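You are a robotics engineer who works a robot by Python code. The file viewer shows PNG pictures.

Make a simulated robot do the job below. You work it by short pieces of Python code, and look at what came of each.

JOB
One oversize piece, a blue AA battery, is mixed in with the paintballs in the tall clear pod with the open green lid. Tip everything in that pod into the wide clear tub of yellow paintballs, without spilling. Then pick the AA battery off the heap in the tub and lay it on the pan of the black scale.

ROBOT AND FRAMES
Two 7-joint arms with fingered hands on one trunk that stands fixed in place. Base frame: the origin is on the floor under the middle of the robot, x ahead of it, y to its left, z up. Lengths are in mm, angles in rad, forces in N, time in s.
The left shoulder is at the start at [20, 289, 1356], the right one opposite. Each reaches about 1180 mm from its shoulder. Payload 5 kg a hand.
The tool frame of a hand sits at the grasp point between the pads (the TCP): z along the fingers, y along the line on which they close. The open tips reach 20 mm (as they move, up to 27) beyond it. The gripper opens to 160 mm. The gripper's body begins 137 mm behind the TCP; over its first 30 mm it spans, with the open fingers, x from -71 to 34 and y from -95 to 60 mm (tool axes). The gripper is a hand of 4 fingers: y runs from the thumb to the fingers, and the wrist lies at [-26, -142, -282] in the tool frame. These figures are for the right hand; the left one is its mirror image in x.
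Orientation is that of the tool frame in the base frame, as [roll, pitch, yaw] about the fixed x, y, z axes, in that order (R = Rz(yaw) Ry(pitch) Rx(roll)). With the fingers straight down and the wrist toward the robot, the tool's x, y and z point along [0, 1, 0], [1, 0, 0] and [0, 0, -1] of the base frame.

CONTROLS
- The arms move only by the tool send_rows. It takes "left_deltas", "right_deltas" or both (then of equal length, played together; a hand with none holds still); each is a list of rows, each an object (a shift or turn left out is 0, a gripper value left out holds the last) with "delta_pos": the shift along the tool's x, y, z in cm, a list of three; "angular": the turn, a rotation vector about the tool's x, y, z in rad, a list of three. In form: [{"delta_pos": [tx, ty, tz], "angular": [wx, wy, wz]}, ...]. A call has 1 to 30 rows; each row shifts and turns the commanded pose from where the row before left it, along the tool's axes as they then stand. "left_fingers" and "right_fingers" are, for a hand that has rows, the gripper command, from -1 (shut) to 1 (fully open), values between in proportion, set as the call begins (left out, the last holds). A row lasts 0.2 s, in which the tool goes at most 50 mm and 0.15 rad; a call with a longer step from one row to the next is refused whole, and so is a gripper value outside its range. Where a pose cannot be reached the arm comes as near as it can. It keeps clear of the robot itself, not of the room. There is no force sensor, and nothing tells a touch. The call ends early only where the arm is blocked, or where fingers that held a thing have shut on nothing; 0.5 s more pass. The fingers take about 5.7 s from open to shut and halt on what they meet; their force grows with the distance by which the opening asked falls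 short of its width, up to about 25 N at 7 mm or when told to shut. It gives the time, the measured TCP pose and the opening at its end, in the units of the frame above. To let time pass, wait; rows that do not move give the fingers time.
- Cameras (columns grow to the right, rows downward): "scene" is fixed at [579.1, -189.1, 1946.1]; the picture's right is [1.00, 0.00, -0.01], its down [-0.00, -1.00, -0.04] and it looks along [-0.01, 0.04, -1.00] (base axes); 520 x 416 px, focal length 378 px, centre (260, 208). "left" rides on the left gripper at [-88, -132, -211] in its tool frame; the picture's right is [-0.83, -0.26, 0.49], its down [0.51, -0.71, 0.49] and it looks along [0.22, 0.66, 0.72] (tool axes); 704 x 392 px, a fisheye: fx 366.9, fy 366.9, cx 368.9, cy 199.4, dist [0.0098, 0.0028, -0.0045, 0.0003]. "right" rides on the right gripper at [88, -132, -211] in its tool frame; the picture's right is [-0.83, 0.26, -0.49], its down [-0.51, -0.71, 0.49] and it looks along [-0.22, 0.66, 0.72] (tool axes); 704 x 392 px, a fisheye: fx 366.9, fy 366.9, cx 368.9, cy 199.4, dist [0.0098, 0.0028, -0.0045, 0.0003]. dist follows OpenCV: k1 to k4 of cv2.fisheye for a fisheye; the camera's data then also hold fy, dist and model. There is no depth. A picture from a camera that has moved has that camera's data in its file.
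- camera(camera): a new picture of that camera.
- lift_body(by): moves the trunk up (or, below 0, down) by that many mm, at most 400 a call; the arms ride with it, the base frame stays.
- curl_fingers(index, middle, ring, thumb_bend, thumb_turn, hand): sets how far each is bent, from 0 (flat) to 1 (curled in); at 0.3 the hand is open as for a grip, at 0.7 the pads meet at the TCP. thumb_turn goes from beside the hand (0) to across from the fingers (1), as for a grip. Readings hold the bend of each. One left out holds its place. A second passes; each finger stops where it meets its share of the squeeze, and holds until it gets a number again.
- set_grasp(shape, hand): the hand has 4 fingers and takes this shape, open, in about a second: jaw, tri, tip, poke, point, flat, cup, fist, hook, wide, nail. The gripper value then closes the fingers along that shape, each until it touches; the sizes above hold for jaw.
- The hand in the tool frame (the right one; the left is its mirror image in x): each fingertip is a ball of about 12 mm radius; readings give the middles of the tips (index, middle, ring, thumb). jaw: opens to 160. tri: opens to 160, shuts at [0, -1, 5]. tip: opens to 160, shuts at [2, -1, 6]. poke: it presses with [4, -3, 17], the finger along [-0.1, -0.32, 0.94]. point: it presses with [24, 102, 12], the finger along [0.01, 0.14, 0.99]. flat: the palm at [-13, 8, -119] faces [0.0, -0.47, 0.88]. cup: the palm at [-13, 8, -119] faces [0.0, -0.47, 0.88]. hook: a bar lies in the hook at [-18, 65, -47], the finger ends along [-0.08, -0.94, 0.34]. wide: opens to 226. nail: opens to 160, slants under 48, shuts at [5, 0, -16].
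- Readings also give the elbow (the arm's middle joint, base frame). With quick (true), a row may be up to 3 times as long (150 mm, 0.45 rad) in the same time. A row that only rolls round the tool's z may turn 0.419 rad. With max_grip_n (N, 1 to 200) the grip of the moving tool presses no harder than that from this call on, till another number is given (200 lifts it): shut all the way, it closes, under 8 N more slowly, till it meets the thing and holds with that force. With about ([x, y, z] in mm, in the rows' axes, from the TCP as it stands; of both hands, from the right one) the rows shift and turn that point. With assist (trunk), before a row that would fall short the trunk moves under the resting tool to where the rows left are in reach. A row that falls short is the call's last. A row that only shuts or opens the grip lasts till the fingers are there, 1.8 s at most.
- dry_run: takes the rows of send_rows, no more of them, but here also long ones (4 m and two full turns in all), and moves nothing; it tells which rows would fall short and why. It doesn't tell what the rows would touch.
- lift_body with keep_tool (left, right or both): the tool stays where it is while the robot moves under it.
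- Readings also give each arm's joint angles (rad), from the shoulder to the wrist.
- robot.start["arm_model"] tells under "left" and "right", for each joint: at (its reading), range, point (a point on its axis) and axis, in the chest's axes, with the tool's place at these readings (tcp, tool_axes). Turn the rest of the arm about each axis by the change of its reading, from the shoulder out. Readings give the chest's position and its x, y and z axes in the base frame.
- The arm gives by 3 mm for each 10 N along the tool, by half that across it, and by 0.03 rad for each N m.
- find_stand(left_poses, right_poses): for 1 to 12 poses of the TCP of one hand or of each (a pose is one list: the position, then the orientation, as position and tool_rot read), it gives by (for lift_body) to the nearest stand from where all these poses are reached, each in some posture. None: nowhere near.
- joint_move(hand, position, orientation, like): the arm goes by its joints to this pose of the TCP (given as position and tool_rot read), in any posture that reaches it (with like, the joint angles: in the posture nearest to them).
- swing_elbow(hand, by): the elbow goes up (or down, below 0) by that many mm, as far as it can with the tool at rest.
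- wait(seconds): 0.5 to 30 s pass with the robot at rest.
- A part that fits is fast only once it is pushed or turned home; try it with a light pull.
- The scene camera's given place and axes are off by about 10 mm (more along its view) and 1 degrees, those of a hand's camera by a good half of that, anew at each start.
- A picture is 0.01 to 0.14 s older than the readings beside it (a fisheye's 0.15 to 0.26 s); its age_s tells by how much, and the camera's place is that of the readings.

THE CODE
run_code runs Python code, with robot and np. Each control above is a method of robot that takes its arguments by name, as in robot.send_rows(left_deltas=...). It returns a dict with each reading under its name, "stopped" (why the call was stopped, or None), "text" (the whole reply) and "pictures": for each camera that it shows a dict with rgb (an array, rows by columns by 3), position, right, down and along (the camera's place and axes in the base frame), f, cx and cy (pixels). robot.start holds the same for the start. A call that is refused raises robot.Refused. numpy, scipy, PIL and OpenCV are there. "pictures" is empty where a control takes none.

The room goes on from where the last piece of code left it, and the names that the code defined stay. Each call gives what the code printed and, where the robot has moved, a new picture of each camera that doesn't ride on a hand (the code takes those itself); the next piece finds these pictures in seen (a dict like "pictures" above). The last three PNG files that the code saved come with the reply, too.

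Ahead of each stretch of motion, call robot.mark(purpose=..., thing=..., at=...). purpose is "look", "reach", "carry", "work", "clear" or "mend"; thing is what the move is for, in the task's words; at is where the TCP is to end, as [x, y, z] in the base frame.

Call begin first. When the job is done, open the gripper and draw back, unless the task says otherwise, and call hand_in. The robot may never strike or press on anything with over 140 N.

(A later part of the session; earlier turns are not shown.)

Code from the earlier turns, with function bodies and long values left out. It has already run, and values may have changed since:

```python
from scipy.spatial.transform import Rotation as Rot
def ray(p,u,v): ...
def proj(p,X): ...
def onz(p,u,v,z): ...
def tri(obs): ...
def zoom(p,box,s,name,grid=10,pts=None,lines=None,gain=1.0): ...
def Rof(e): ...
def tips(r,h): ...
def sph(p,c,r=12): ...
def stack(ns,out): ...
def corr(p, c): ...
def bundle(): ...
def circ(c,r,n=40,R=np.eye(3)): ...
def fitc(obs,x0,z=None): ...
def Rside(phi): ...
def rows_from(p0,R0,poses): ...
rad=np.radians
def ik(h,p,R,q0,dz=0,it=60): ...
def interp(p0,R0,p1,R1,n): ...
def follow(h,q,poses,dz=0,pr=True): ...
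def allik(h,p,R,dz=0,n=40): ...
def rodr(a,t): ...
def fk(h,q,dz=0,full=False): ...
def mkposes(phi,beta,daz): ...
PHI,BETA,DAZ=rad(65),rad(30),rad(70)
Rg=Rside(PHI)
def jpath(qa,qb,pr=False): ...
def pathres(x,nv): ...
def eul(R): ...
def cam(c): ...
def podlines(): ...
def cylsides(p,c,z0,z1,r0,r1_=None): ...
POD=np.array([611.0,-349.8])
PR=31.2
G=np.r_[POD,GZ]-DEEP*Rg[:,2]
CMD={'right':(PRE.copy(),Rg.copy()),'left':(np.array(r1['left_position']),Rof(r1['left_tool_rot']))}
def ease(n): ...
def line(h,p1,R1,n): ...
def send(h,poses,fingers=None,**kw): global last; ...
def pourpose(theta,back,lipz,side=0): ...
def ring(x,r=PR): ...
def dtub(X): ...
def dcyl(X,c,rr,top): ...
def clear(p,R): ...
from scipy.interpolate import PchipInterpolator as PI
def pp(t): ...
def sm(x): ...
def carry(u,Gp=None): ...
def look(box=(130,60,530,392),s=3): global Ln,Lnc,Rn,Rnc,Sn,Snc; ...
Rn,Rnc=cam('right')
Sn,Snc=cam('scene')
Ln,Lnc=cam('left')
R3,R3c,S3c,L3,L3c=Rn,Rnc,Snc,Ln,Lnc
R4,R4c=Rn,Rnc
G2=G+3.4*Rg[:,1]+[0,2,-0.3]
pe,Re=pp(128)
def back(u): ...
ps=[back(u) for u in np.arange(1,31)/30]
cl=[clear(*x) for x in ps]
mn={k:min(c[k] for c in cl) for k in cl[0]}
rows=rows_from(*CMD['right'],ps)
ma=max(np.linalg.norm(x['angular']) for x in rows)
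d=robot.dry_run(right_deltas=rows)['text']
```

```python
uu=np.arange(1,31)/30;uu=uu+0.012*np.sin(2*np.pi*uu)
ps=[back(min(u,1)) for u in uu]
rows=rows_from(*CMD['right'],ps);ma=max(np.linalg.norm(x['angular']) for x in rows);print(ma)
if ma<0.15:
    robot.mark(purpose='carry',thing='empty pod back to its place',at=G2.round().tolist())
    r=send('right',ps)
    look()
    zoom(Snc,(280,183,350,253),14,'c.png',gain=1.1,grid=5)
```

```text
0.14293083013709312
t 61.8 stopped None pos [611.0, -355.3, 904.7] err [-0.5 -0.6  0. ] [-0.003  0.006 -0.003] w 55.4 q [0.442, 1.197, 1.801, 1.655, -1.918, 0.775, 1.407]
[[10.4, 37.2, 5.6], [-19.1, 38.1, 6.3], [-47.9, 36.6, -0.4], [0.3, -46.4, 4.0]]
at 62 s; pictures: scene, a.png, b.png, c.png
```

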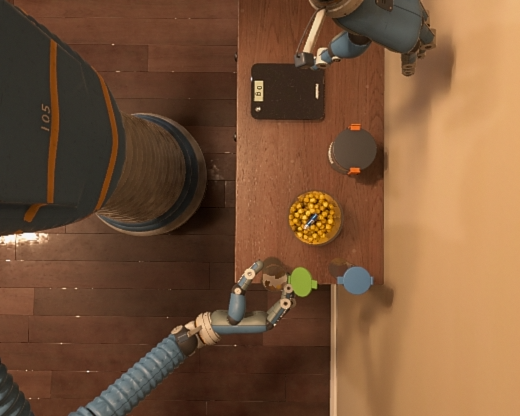

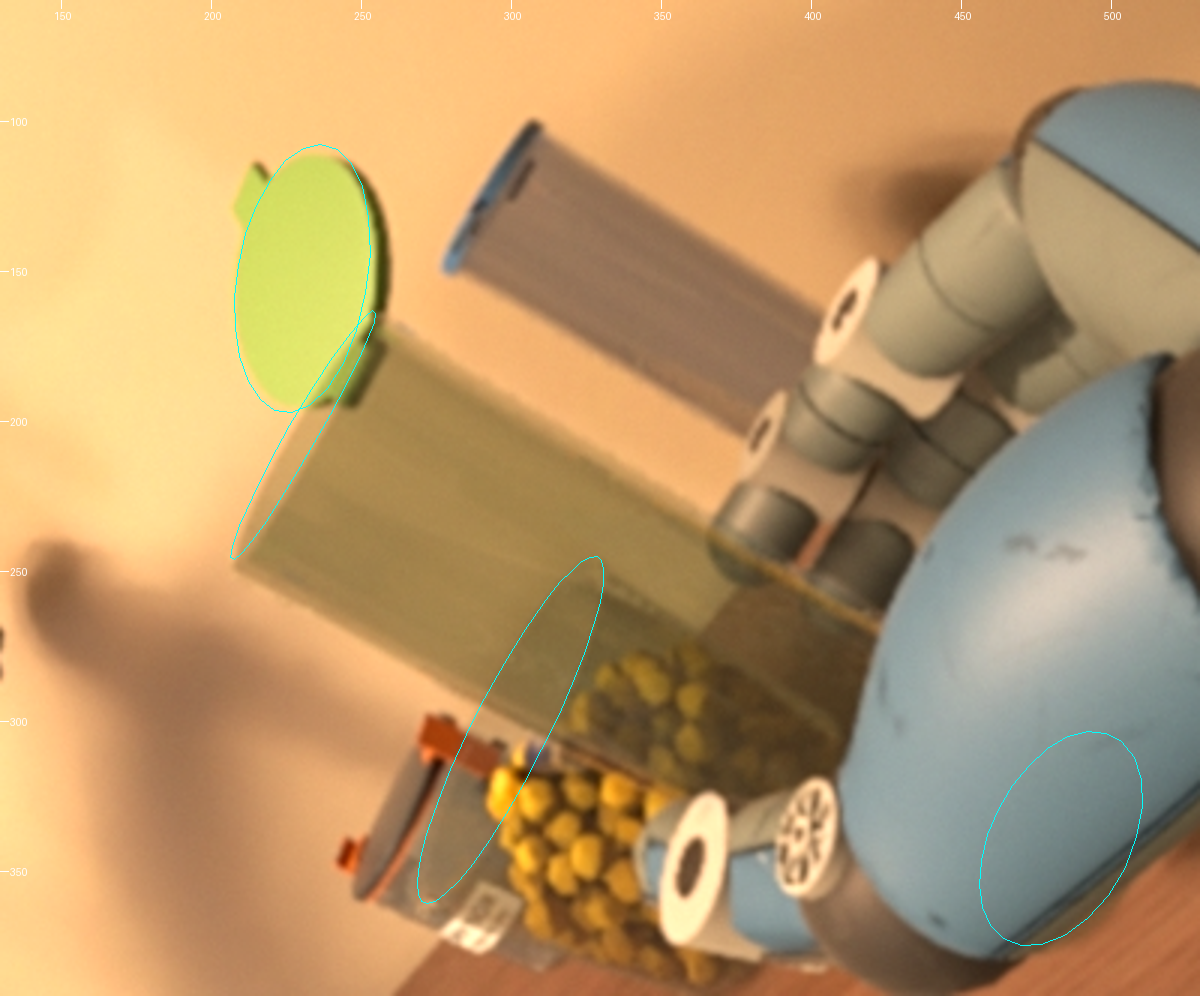

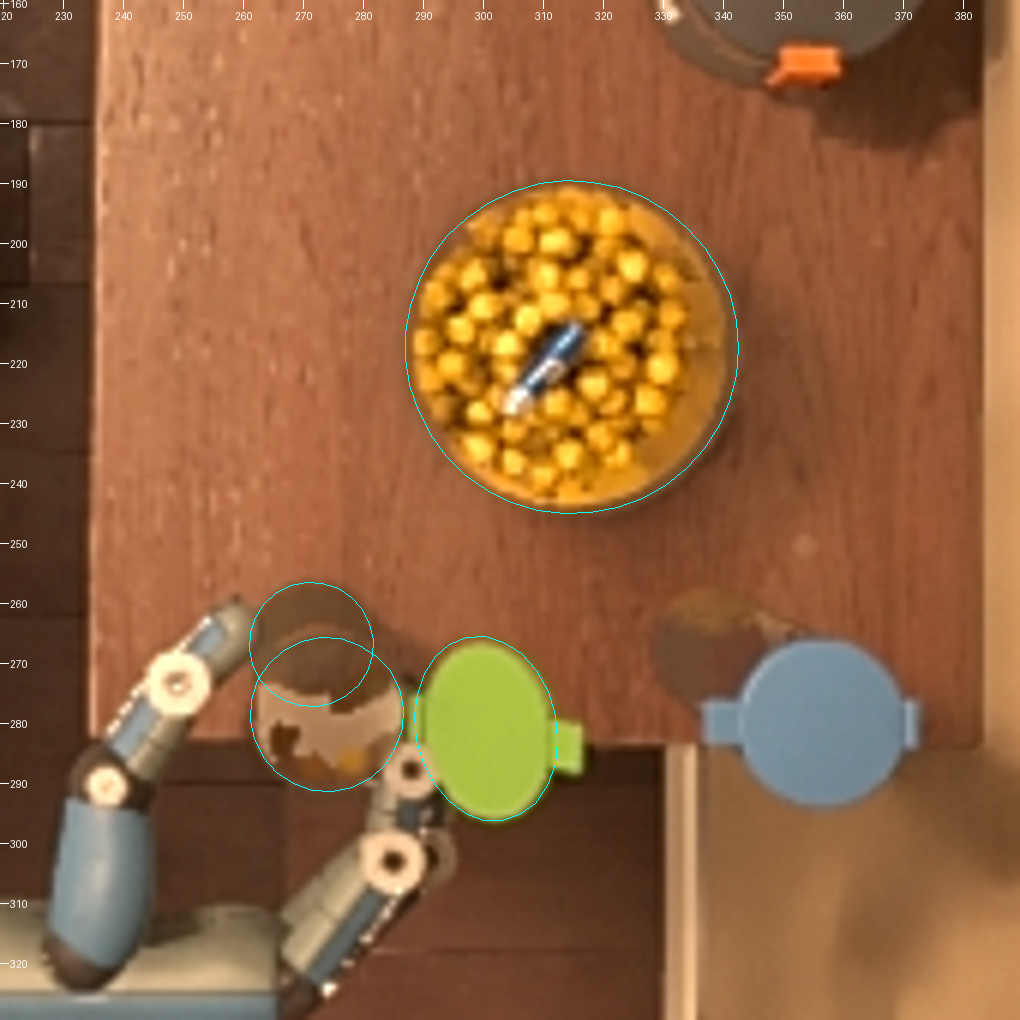

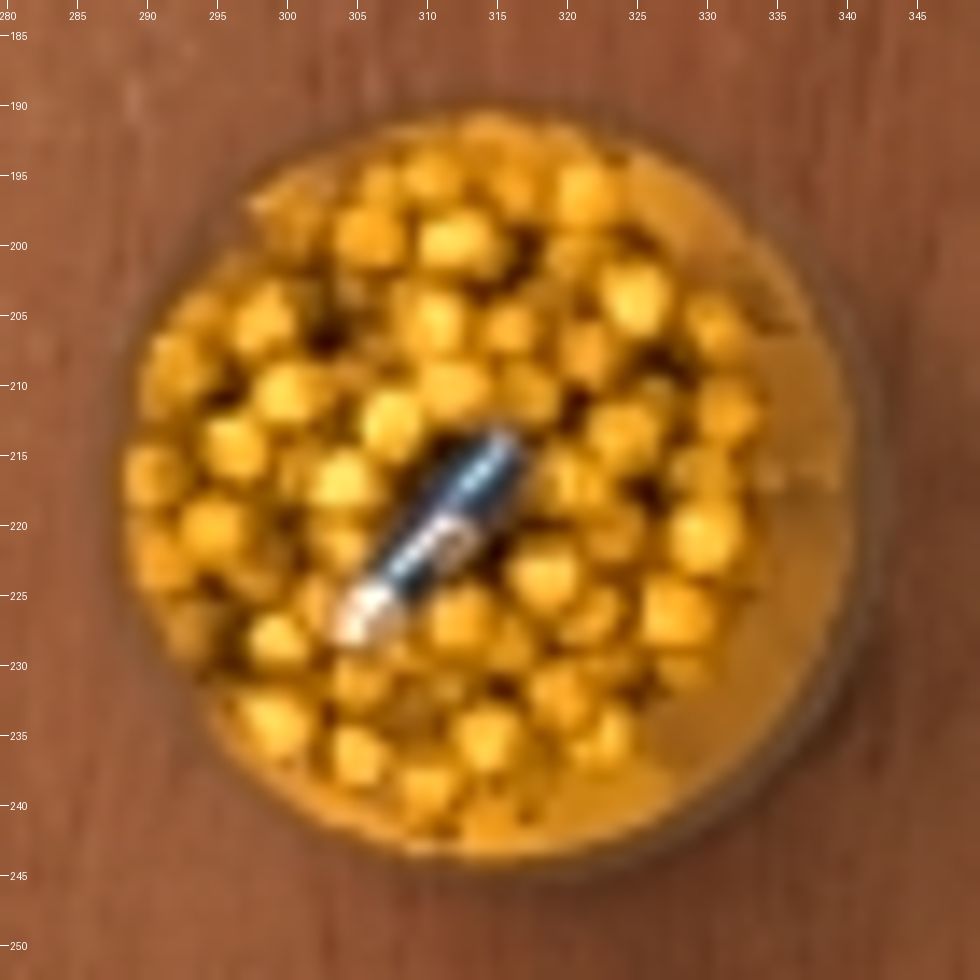

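```python
RET=np.array([455,-430,965.])
robot.mark(purpose='clear',thing='empty pod',at=RET.tolist())
r=send('right',[CMD['right']],fingers=0.5)
c0=CMD['right'][0];c1=c0-110*Rg[:,2];c2=c0-135*Rg[:,2]+[-20,0,30]
ps=[((1-s)**3*c0+3*s*(1-s)**2*c1+3*s*s*(1-s)*c2+s**3*RET,Rg) for s in ease(11)]
ft=np.array(r['right_fingertips']);cl=[round(dcyl(p+ft@R.T,POD,PR,1020)-12) for p,R in ps];print(cl)
if min(cl)>10:r=send('right',ps)
Rn,Rnc=cam('right');Sn,Snc=cam('scene');Ln,Lnc=cam('left');S5c,L5c,R5c=Snc,Lnc,Rnc;S5,L5,R5=Sn,Ln,Rn
print('plus end',tri([(Snc,304.7,227.7),(R3c,174.5,273),(R4c,165.5,277)]))
print('band',tri([(Snc,307.3,224.5),(R3c,163.5,259.5),(R4c,161,261),(L3c,696,260.7)]))
print('minus end',tri([(Snc,316,214),(R3c,136.5,215.5),(R4c,146,208),(L3c,671.5,259.3)]))
print('ballA',tri([(Snc,307.4,212.7),(R3c,129.3,203),(R4c,143.3,195.3),(L3c,670,269)]))
print('ballB',tri([(Snc,304,216.8),(R3c,138.5,241),(R4c,142.5,236.5),(L3c,688,273.7)]),tri([(Snc,304,216.8),(R3c,122,225),(R4c,130,215),(L3c,676,275)]))
zoom(Rnc,(230,270,400,392),6,'a.png',gain=1.3)
zoom(R4c,(60,110,230,330),5,'b.png',gain=1.3)
```

```text
t 63.4 stopped None pos [612.1, -354.1, 905.0] err [0.6 0.6 0.3] [ 0.006 -0.002 -0.003] w 120.1 q [0.442, 1.19, 1.799, 1.642, -1.923, 0.789, 1.414]
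[29, 34, 45, 59, 73, 82, 87, 89, 90, 92, 93]
t 66.1 stopped None pos [454.8, -430.0, 964.6] err [-0.2  0.  -0.4] [ 0.001  0.003 -0.002] w 120.1 q [0.347, 1.531, 1.637, 1.888, -1.944, 1.054, 1.414]
plus end (array([ 698.051, -228.566,  899.378]), [0.7, 1.5, 1.7])
band (array([ 704.676, -220.292,  899.518]), [1.5, 1.3, 1.4, 2.3])
minus end (array([ 728.417, -190.635,  899.323]), [1.3, 1.2, 1.1, 2.4])
ballA (array([ 711.351, -181.264,  904.939]), [8.2, 2.7, 1.7, 5.9])
ballB (array([ 696.574, -199.22 ,  898.228]), [1.5, 1.0, 1.0, 2.4]) (array([ 702.415, -189.051,  894.045]), [10.4, 4.1, 3.2, 4.6])
at 66 s; pictures: scene, a.png, b.png
```

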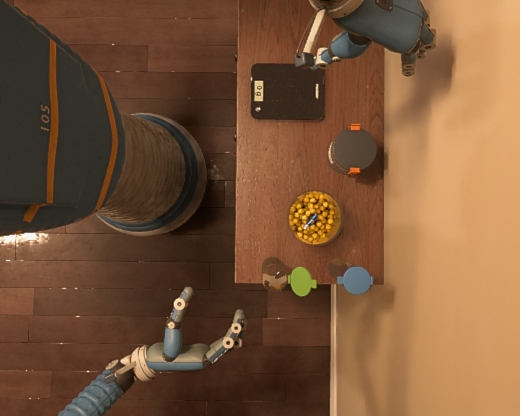

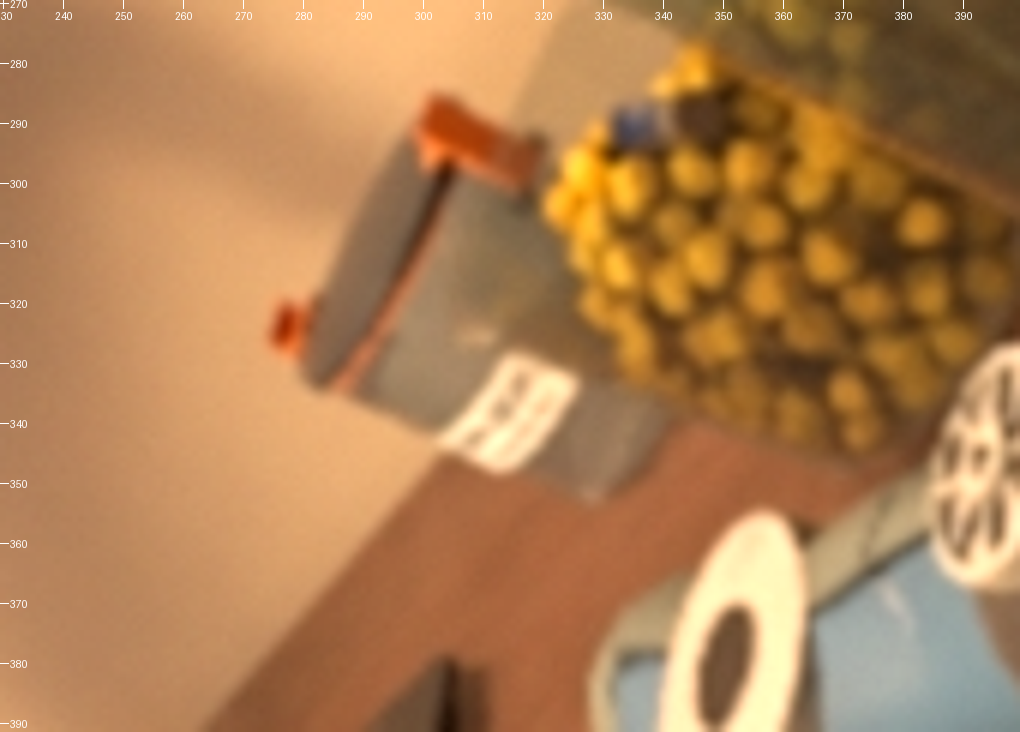

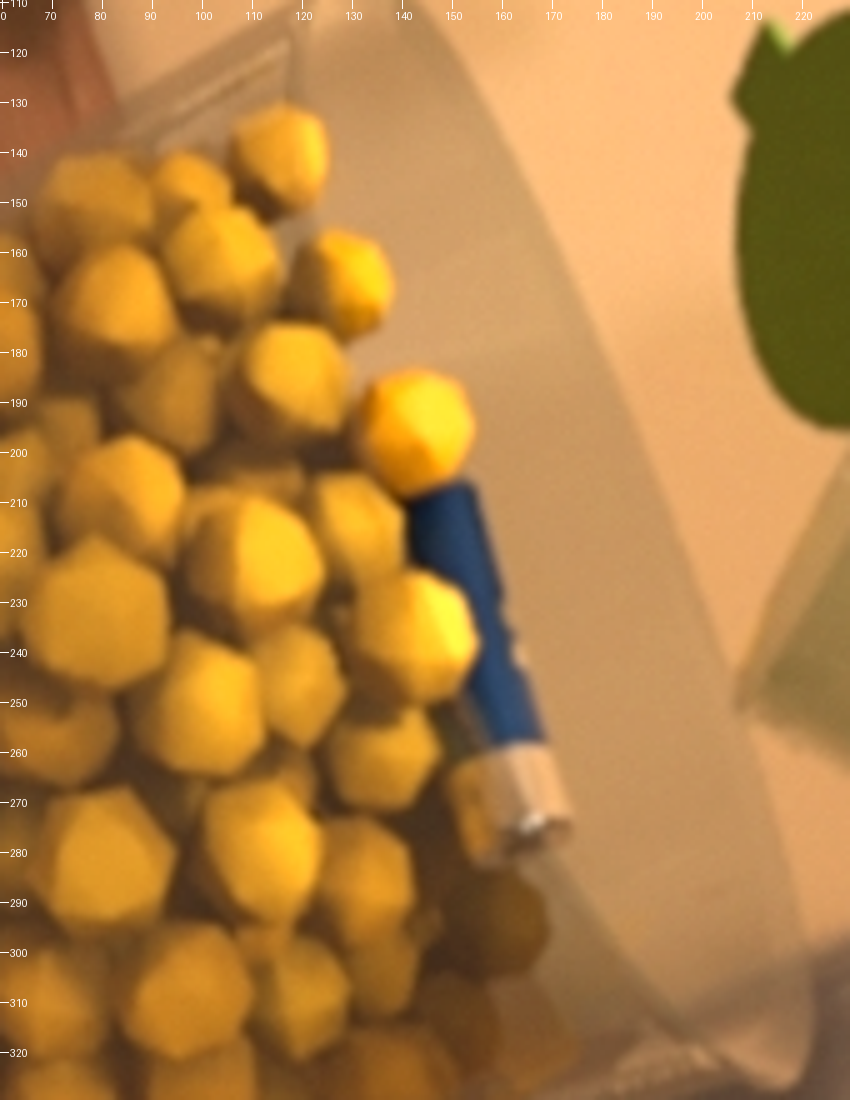

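```python
BC=np.array([713.4,-209.4,899.3]);ba=np.array([0.624,0.781,0]);bn=np.array([-0.781,0.624,0])
sb=[(307.4,212.7),(304,216.8),(311.7,210.3),(317.3,210.5),(321,217),(318.5,223.7),(312,226.7),(304,221.3),(299.3,228),(305.3,231),(302.3,225.5),(324,213.3),(300,210.5),(296.3,214.3),(294.5,220.3),(310.5,205.3),(314.3,235),(322.8,220.5),(321.8,226.3)]
lb=[(670,269),(676,275),(688,273.7),(662.7,278.3),(662.5,262),(666.7,250.7),(678.7,246.3),(691.3,250.7),(697.5,271),(685.7,283),(680.3,289.7),(688,293.3),(697,289.5),(671.8,285.5),(651.5,283.7),(656.5,250.3),(652,260),(654.7,270),(667.5,243),(702,247),(696.5,240.5),(702,274)]
for s_ in sb:
    c=[]
    for l in lb:
        X,e=tri([(S5c,*s_),(L3c,*l)])
        if e[0]<2.5 and 865<X[2]<912:c.append((l,'a,n,dz',round((X-BC)@ba,1),round((X-BC)@bn,1),round(X[2]-BC[2],1),e[0],proj(R4c,X).round()[0].tolist()))
    X=onz(S5c,*s_,887);print(s_,(round((X-BC)@ba),round((X-BC)@bn)),c)
```

```text
(307.4, 212.7) (14, 19) [((676, 275), 'a,n,dz', np.float64(13.5), np.float64(20.1), np.float64(-2.4), 0.3, [135.0, 212.0])]
(304, 216.8) (-1, 20) [((688, 273.7), 'a,n,dz', np.float64(-1.9), np.float64(21.0), np.float64(8.1), 0.4, [155.0, 228.0])]
(311.7, 210.3) (27, 14) [((670, 269), 'a,n,dz', np.float64(25.2), np.float64(16.0), np.float64(8.0), 0.3, [148.0, 192.0])]
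(317.3, 210.5) (36, 2) [((662.5, 262), 'a,n,dz', np.float64(35.1), np.float64(3.2), np.float64(-0.9), 0.2, [141.0, 192.0])]
(321, 217) (29, -18) [((666.7, 250.7), 'a,n,dz', np.float64(27.9), np.float64(-16.6), np.float64(-7.5), 0.6, [146.0, 215.0])]
(318.5, 223.7) (10, -24) [((678.7, 246.3), 'a,n,dz', np.float64(9.2), np.float64(-23.1), np.float64(-5.8), 0.1, [158.0, 240.0])]
(312, 226.7) (-8, -15) [((691.3, 250.7), 'a,n,dz', np.float64(-8.7), np.float64(-13.9), np.float64(2.2), 0.5, [170.0, 256.0])]
(304, 221.3) (-11, 12) [((688, 273.7), 'a,n,dz', np.float64(-9.9), np.float64(10.7), np.float64(-20.9), 0.2, [126.0, 262.0])]
(299.3, 228) (-33, 10) [((702, 274), 'a,n,dz', np.float64(-33.1), np.float64(9.1), np.float64(-22.7), 0.0, [135.0, 299.0])]
(305.3, 231) (-29, -8) []
(302.3, 225.5) (-23, 8) [((697.5, 271), 'a,n,dz', np.float64(-22.8), np.float64(8.0), np.float64(-13.9), 0.3, [142.0, 278.0])]
(324, 213.3) (42, -18) [((656.5, 250.3), 'a,n,dz', np.float64(42.3), np.float64(-17.7), np.float64(-12.6), 0.1, [137.0, 201.0])]
(300, 210.5) (6, 39) [((680.3, 289.7), 'a,n,dz', np.float64(5.5), np.float64(39.6), np.float64(-4.4), 0.5, [121.0, 214.0])]
(296.3, 214.3) (-9, 41) [((688, 293.3), 'a,n,dz', np.float64(-8.8), np.float64(40.6), np.float64(-13.9), 0.0, [112.0, 244.0])]
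(294.5, 220.3) (-25, 34) [((697, 289.5), 'a,n,dz', np.float64(-24.6), np.float64(33.2), np.float64(-19.4), 0.4, [117.0, 277.0])]
(310.5, 205.3) (36, 26) [((662.7, 278.3), 'a,n,dz', np.float64(34.3), np.float64(26.9), np.float64(1.4), 0.1, [130.0, 177.0])]
(314.3, 235) (-22, -35) [((696.5, 240.5), 'a,n,dz', np.float64(-21.7), np.float64(-35.2), np.float64(-11.5), 0.8, [170.0, 286.0])]
(322.8, 220.5) (24, -28) [((667.5, 243), 'a,n,dz', np.float64(25.0), np.float64(-28.2), np.float64(-10.7), 1.1, [150.0, 225.0])]
(321.8, 226.3) (10, -36) []
at 66 s; pictures: none, as the robot has not moved
```

```python
def Rdown(yaz):
    y=np.array([np.cos(yaz),np.sin(yaz),0]);z=np.array([0,0,-1.]);return np.stack([np.cross(y,z),y,z],1)
Rb=Rdown(rad(-38.6));print(Rb)
CMD['left']=(np.array(last['left_position']),Rof(last['left_tool_rot']))
PIN=np.array([-2,-1,6.])
TB=BC-7*ba+[0,0,1.5]-Rb@PIN;print(TB)
SC=np.array([668,179,835.])
for ya in [-38.6,-15]:
    ps=[(TB+[0,0,60],Rb),(TB,Rb),(TB+[0,0,80],Rb),(SC+[0,0,80],Rdown(rad(ya))),(SC,Rdown(rad(ya)))]
    print(robot.dry_run(left_deltas=rows_from(*CMD['left'],ps))['text'])
    follow('left',last['left_joint angles'],ps)
```

```text
[[ 0.624  0.782  0.   ]
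 [ 0.782 -0.624  0.   ]
 [ 0.     0.    -1.   ]]
[ 711.061 -213.928  906.8  ]
every row is in reach
left fingertips at the last pose, as now bent (base frame): [[731.0, 115.0, 831.0], [750.0, 138.0, 830.0], [769.0, 160.0, 836.0], [594.0, 238.0, 833.0]]
[ 1.91 -0.16  0.79  1.32  1.54  0.42 -2.14] 0.0 elbow [ 441.  193. 1478.] wrist [ 616. -104. 1249.]
[ 1.82 -0.2   0.73  1.27  1.43  0.37 -2.03] 0.0 elbow [ 446.  178. 1440.] wrist [ 616. -104. 1189.]
[ 1.93 -0.15  0.81  1.33  1.58  0.44 -2.17] 0.0 elbow [ 438.  198. 1490.] wrist [ 616. -104. 1269.]
[ 2.01  0.54  0.53  1.84  0.81  0.21 -1.88] 0.0 elbow [ 387.  505. 1497.] wrist [ 573.  289. 1197.]
[ 1.79  0.59  0.65  1.76  0.66  0.27 -1.88] 0.0 elbow [ 400.  520. 1413.] wrist [ 573.  289. 1117.]
every row is in reach
left fingertips at the last pose, as now bent (base frame): [[752.0, 146.0, 831.0], [761.0, 175.0, 830.0], [769.0, 202.0, 836.0], [577.0, 204.0, 833.0]]
[ 1.91 -0.16  0.79  1.32  1.54  0.42 -2.14] 0.0 elbow [ 441.  193. 1478.] wrist [ 616. -104. 1249.]
[ 1.82 -0.2   0.73  1.27  1.43  0.37 -2.03] 0.0 elbow [ 446.  178. 1440.] wrist [ 616. -104. 1189.]
[ 1.93 -0.15  0.81  1.33  1.58  0.44 -2.17] 0.0 elbow [ 438.  198. 1490.] wrist [ 616. -104. 1269.]
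[ 2.01  0.5   0.57  1.94  0.67  0.57 -1.35] 0.0 elbow [ 396.  487. 1499.] wrist [ 537.  241. 1197.]
[ 1.82  0.51  0.62  1.85  0.51  0.61 -1.29] 0.0 elbow [ 415.  488. 1427.] wrist [ 537.  241. 1117.]
at 66 s; pictures: scene
```

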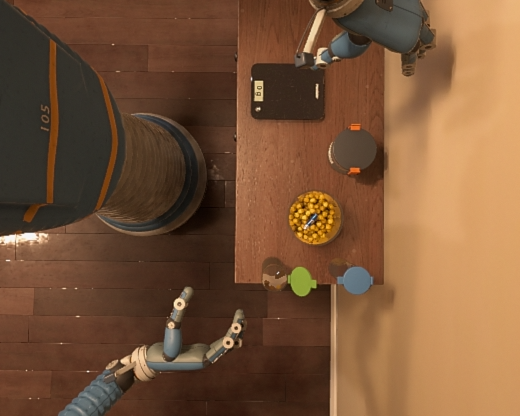

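```python
robot.mark(purpose='reach',thing='blue AA battery',at=TB.round().tolist())
r=robot.set_grasp(shape='tip',hand='left');print(r['left_fingertips'])
def bez(h,c1,c2,c3,R1,n,rot_end=0.8):
    c0,R=CMD[h];rv=Rot.from_matrix(R.T@R1).as_rotvec()
    return [((1-s)**3*c0+3*s*(1-s)**2*np.array(c1)+3*s*s*(1-s)*np.array(c2)+s**3*np.array(c3),R@Rot.from_rotvec(rv*sm(s/rot_end)).as_matrix()) for s in ease(n)]
H=TB+[0,0,34]
ps=bez('left',CMD['left'][0]+[-40,-110,-50],H+[-5,25,110],H,Rb,21)
r=send('left',ps,fingers=-0.72)
def look2(c=None,w=70):
    global Rn,Rnc,Sn,Snc,Ln,Lnc
    c=BC if c is None else c
    Rn,Rnc=cam('right');Sn,Snc=cam('scene');Ln,Lnc=cam('left')
    t=tips(last,'left');print('tips tool',last['left_fingertips']);print('index,thumb (a,n,dz)',[np.round([(x-c)@ba,(x-c)@bn,x[2]-c[2]],1) for x in t[[0,3]]])
    Rax=np.stack([bn,[0,0,1],ba],1)
    for p,n,ww,s in[(Lnc,'a.png',w,7),(Rnc,'b.png',45,10),(Snc,'c.png',45,10)]:
        u,v=proj(p,c+[0,0,12])[0].round().astype(int)
        zoom(p,(u-ww,v-ww,u+ww,v+ww),s,n,gain=1.3,lines=[sph(p,t[0]),sph(p,t[3]),circ(c+24.5*ba,7.2,R=Rax),circ(c-24.5*ba,7.2,R=Rax)])
look2()
```

```text
[[-0.9, 88.4, 5.2], [15.6, -4.4, -65.5], [45.0, -10.7, -85.0], [-1.0, -92.6, 3.4]]
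t 71.6 stopped None pos [709.3, -215.1, 940.2] err [-1.8 -1.2 -0.6] [ 0.001 -0.    -0.   ] w 23.3 q [1.897, -0.166, 0.766, 1.346, 1.44, 0.394, -2.028]
tips tool [[-1.8, 22.8, 6.7], [16.3, -5.8, -73.0], [44.7, -10.8, -87.0], [-0.6, -26.2, 4.1]]
index,thumb (a,n,dz) [array([ -8.8, -23.1,  34.2]), array([-7.6, 25.8, 36.8])]
at 72 s; pictures: scene, a.png, b.png, c.png
```

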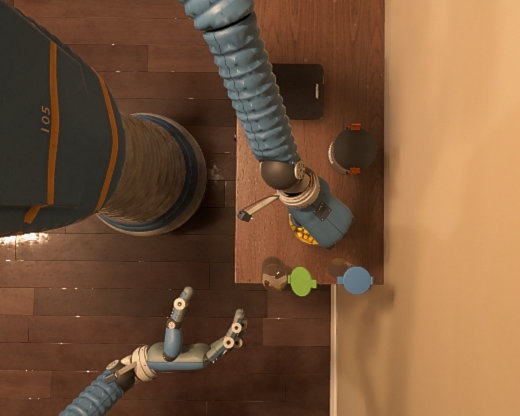

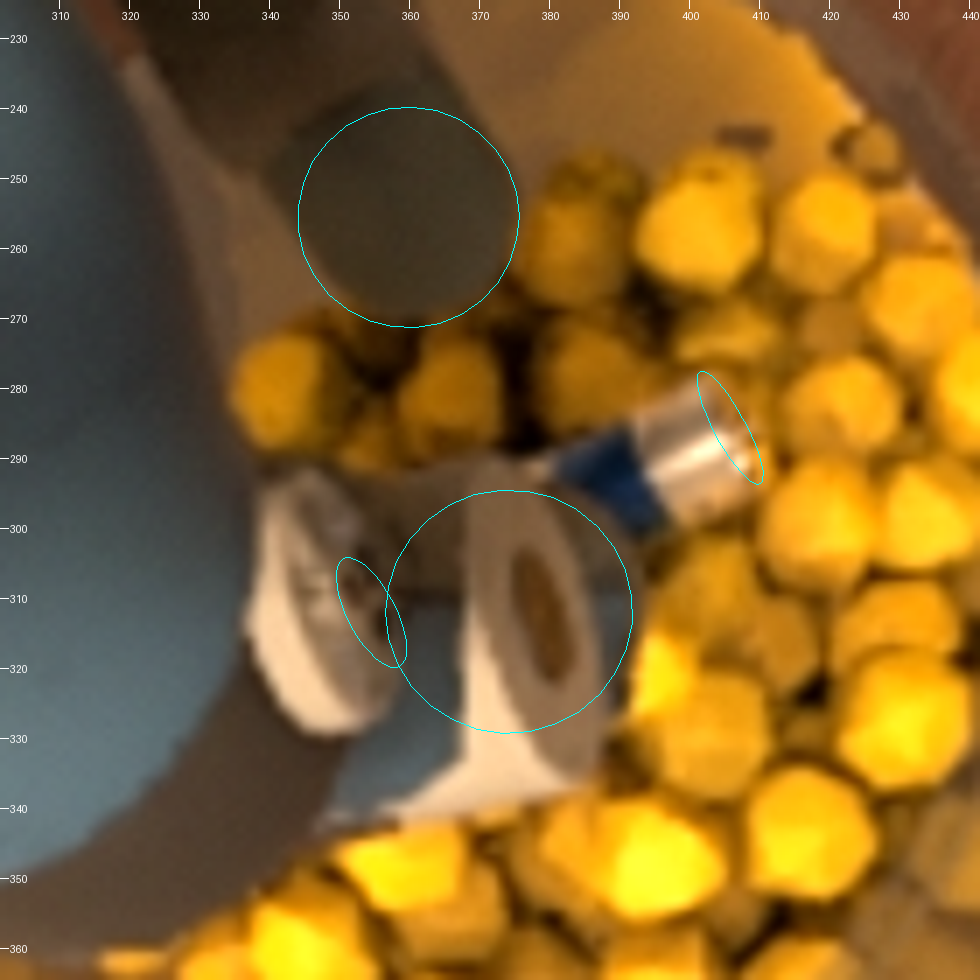

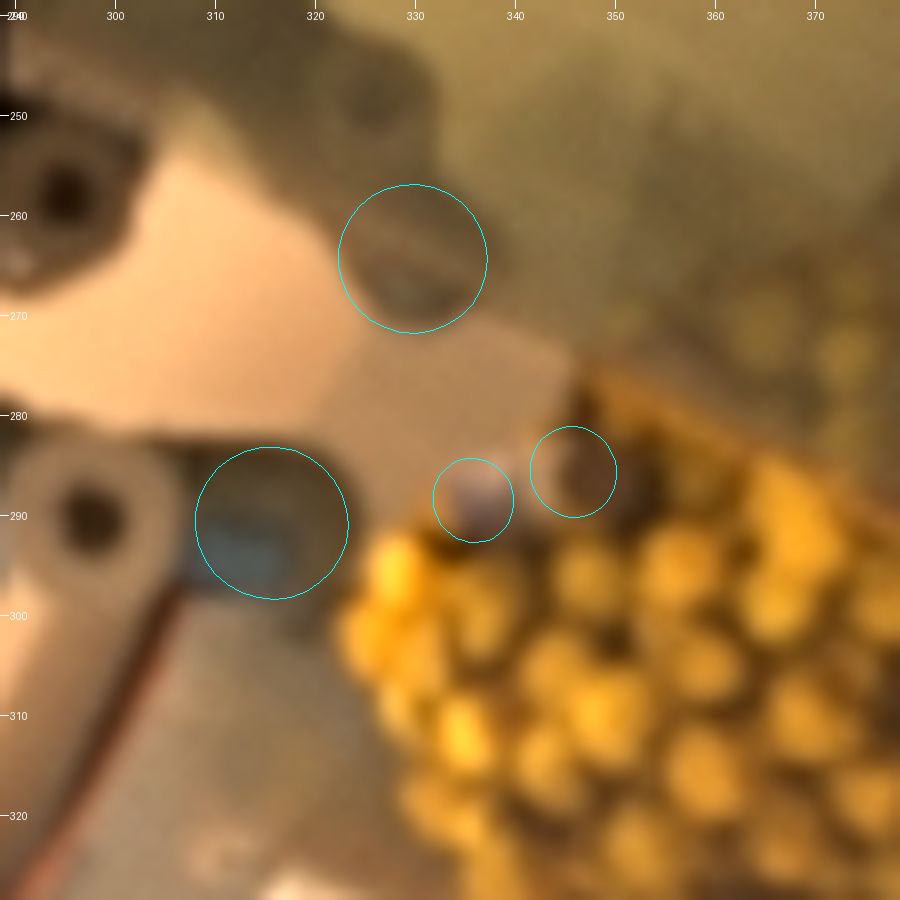

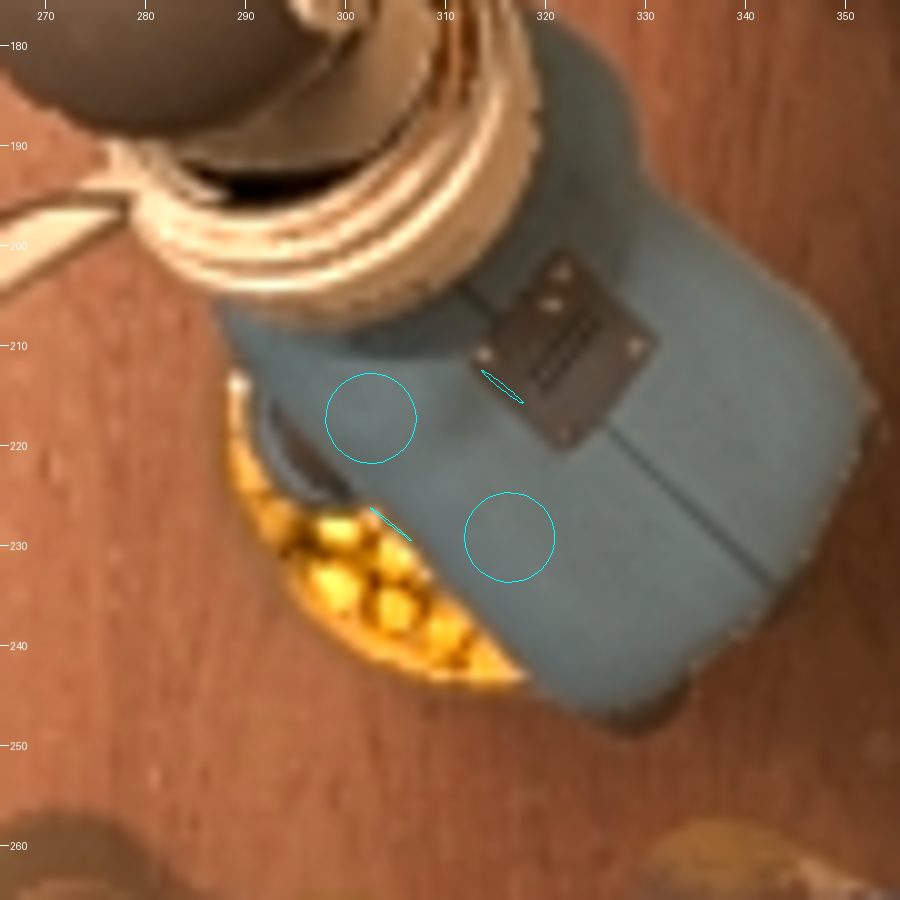

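```python
c0=CMD['left'][0]
T1=c0-2.4*bn+[0,0,-34]
ps=bez('left',c0-2.4*bn-5*ba+[0,0,-10],c0-2.4*bn-4*ba+[0,0,-24],T1,Rb,9)
r=send('left',ps,fingers=-0.775,max_grip_n=10)
look2(w=60)
```

```text
t 74.4 stopped None pos [713.3, -216.0, 907.9] err [ 0.4 -0.6  1.1] [ 0.001 -0.002 -0.002] w 16.3 q [1.841, -0.187, 0.74, 1.302, 1.388, 0.375, -1.99]
tips tool [[-3.2, 20.8, 7.0], [16.3, -5.8, -73.0], [44.7, -10.8, -87.0], [0.4, -23.0, 4.7]]
index,thumb (a,n,dz) [array([ -8.4, -24.8,   1.6]), array([-4.8, 18.9,  3.9])]
at 75 s; pictures: scene, a.png, b.png, c.png
```

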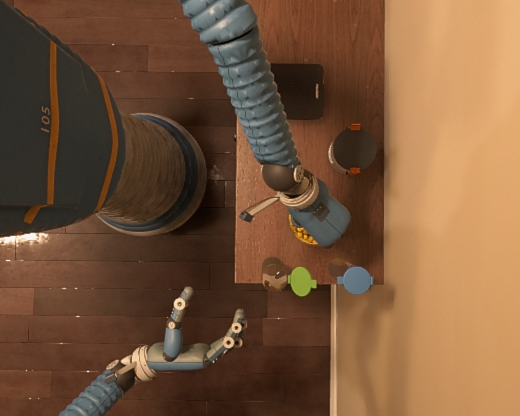

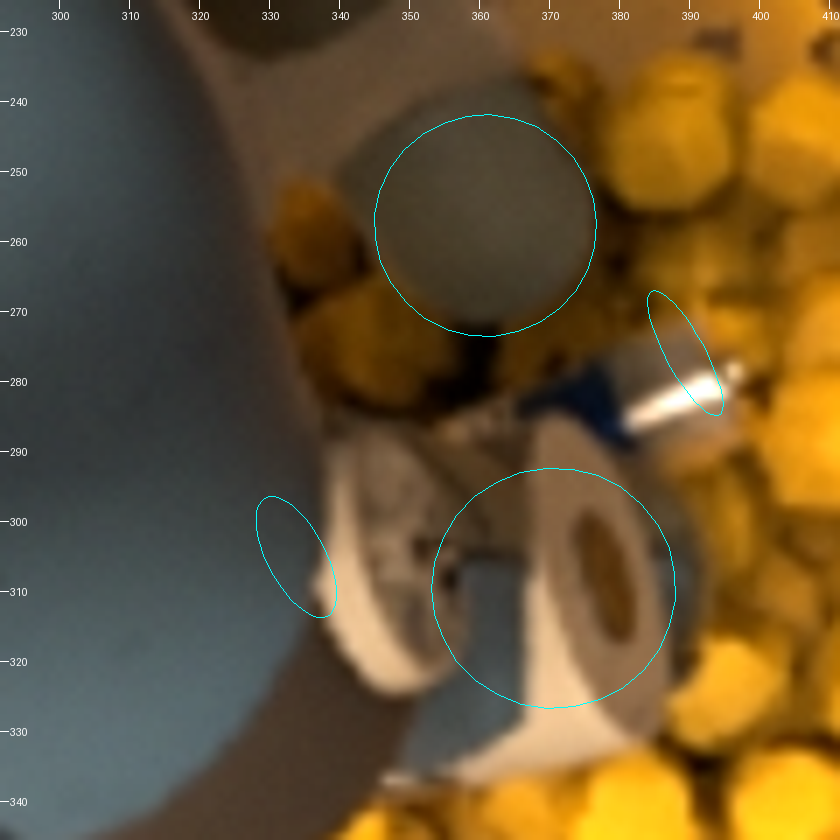

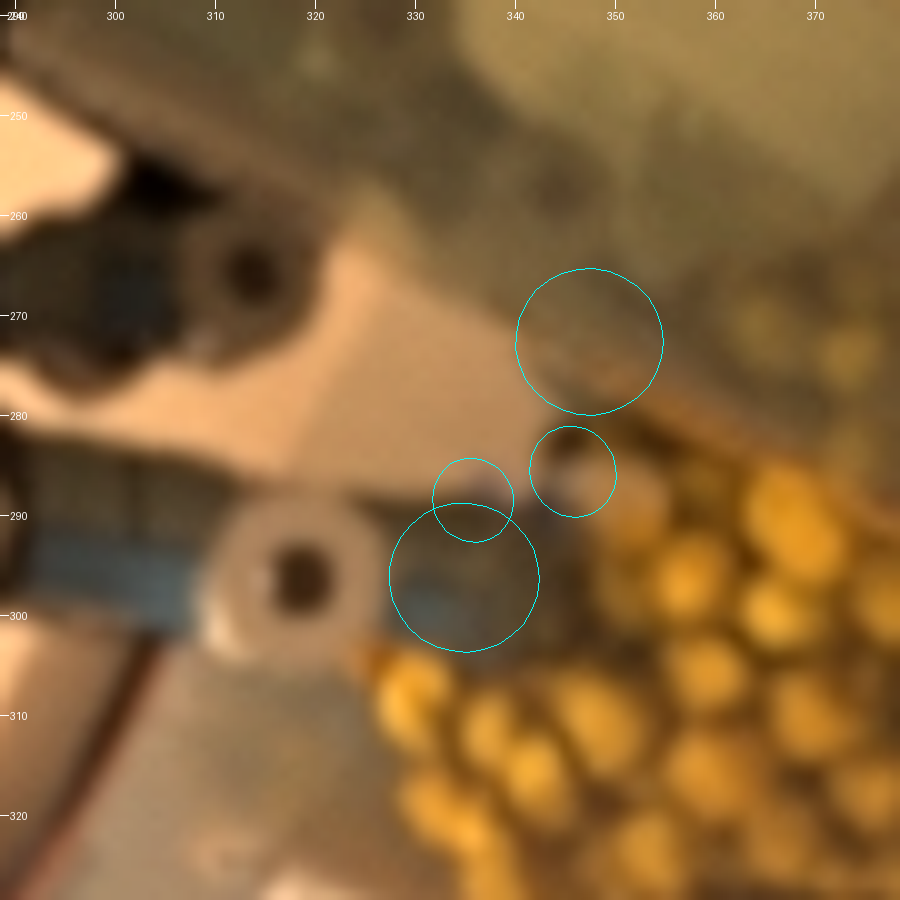

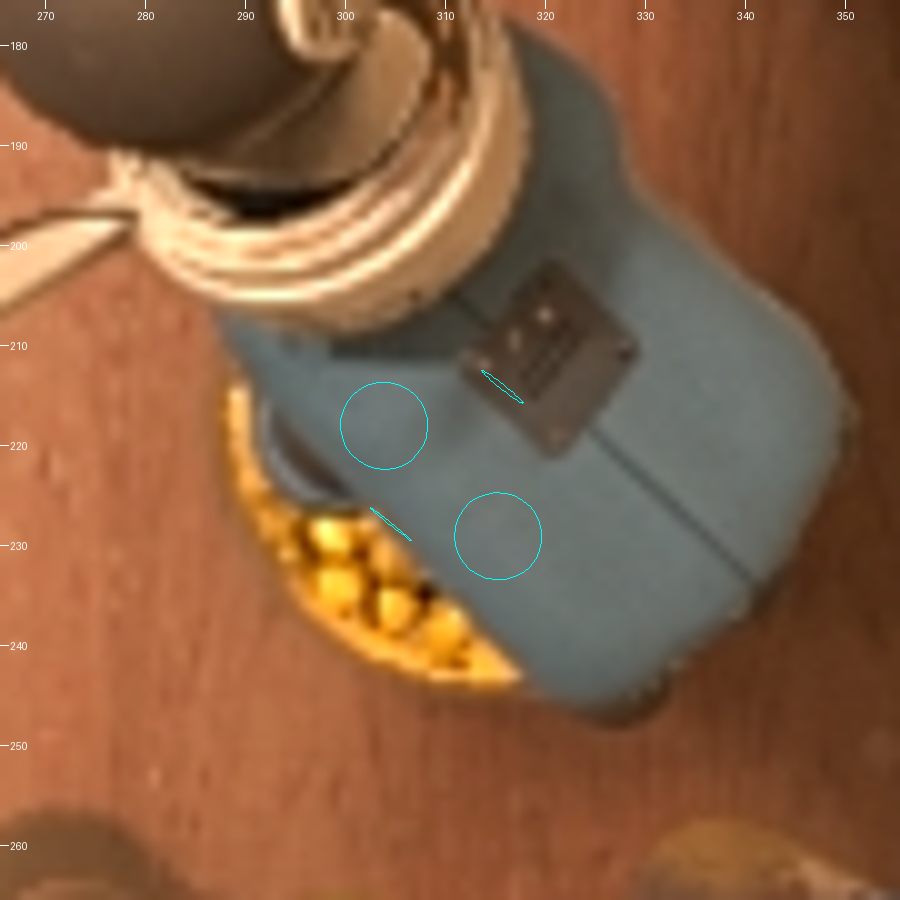

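```python
def avgcam(c,n=4):
    ps=[cam(c) for _ in range(n)];q=dict(ps[-1][1]);q['rgb']=np.mean([p[0]['rgb'].astype(float) for p in ps],0);return q
Ra,La=avgcam('right'),avgcam('left')
def loc(X):return np.round([(X-BC)@ba,(X-BC)@bn,X[2]-BC[2]],1)
X,e=tri([(Ra,350.5,288.3),(La,393.5,279)]);print(loc(X),e)
zoom(Ra,(320,255,375,315),16,'a.png',gain=2.0,grid=5)
zoom(La,(325,240,415,330),11,'b.png',gain=2.0)
```

```text
[-24.   -0.3  -8.6] [0.6, 0.6]
at 81 s; pictures: a.png, b.png
```

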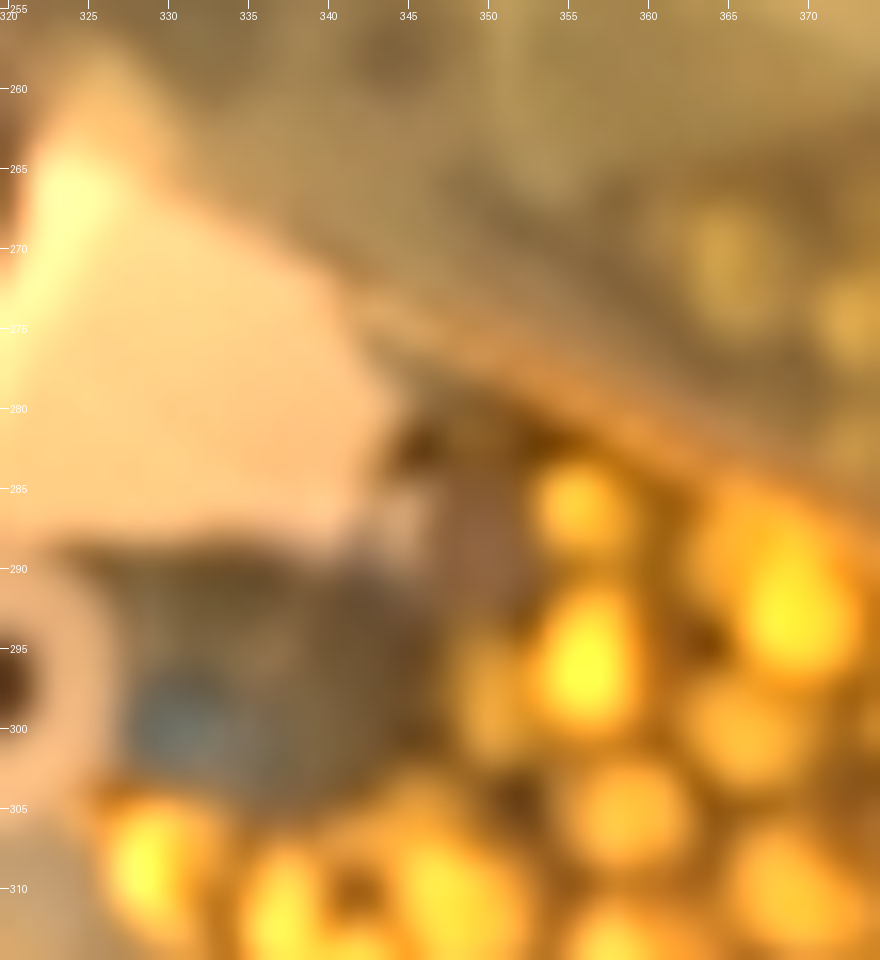

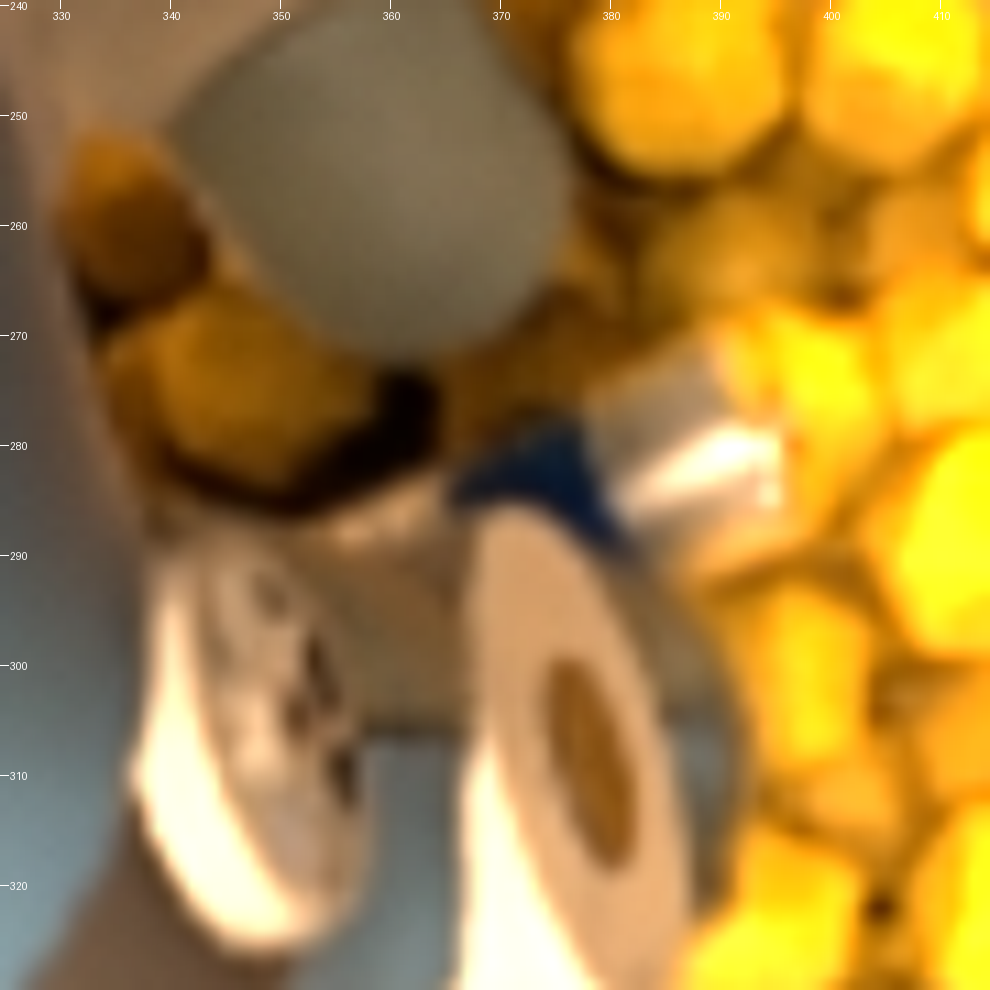

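```python
T2=CMD['left'][0]+2.2*bn+[0,0,-7]
r=send('left',line('left',T2,Rb,3))
r=send('left',[CMD['left']],fingers=-1,max_grip_n=10)
look2(w=50)
```

```text
t 86.6 stopped None pos [711.3, -215.2, 901.5] err [ 0.1 -1.1  1.7] [-0.    -0.003 -0.002] w 17.7 q [1.834, -0.188, 0.733, 1.307, 1.351, 0.37, -1.953]
t 88.2 stopped None pos [710.4, -214.0, 899.5] err [-0.8  0.1 -0.3] [ 0.    -0.001  0.001] w 7.5 q [1.834, -0.188, 0.731, 1.307, 1.353, 0.372, -1.955]
tips tool [[-3.3, 15.3, 6.5], [15.7, -5.5, -82.9], [45.3, -9.5, -95.4], [0.6, -18.1, 3.6]]
index,thumb (a,n,dz) [array([ -8.7, -15.8,  -6.3]), array([-4.9, 17.6, -3.4])]
at 89 s; pictures: scene, a.png, b.png, c.png
```

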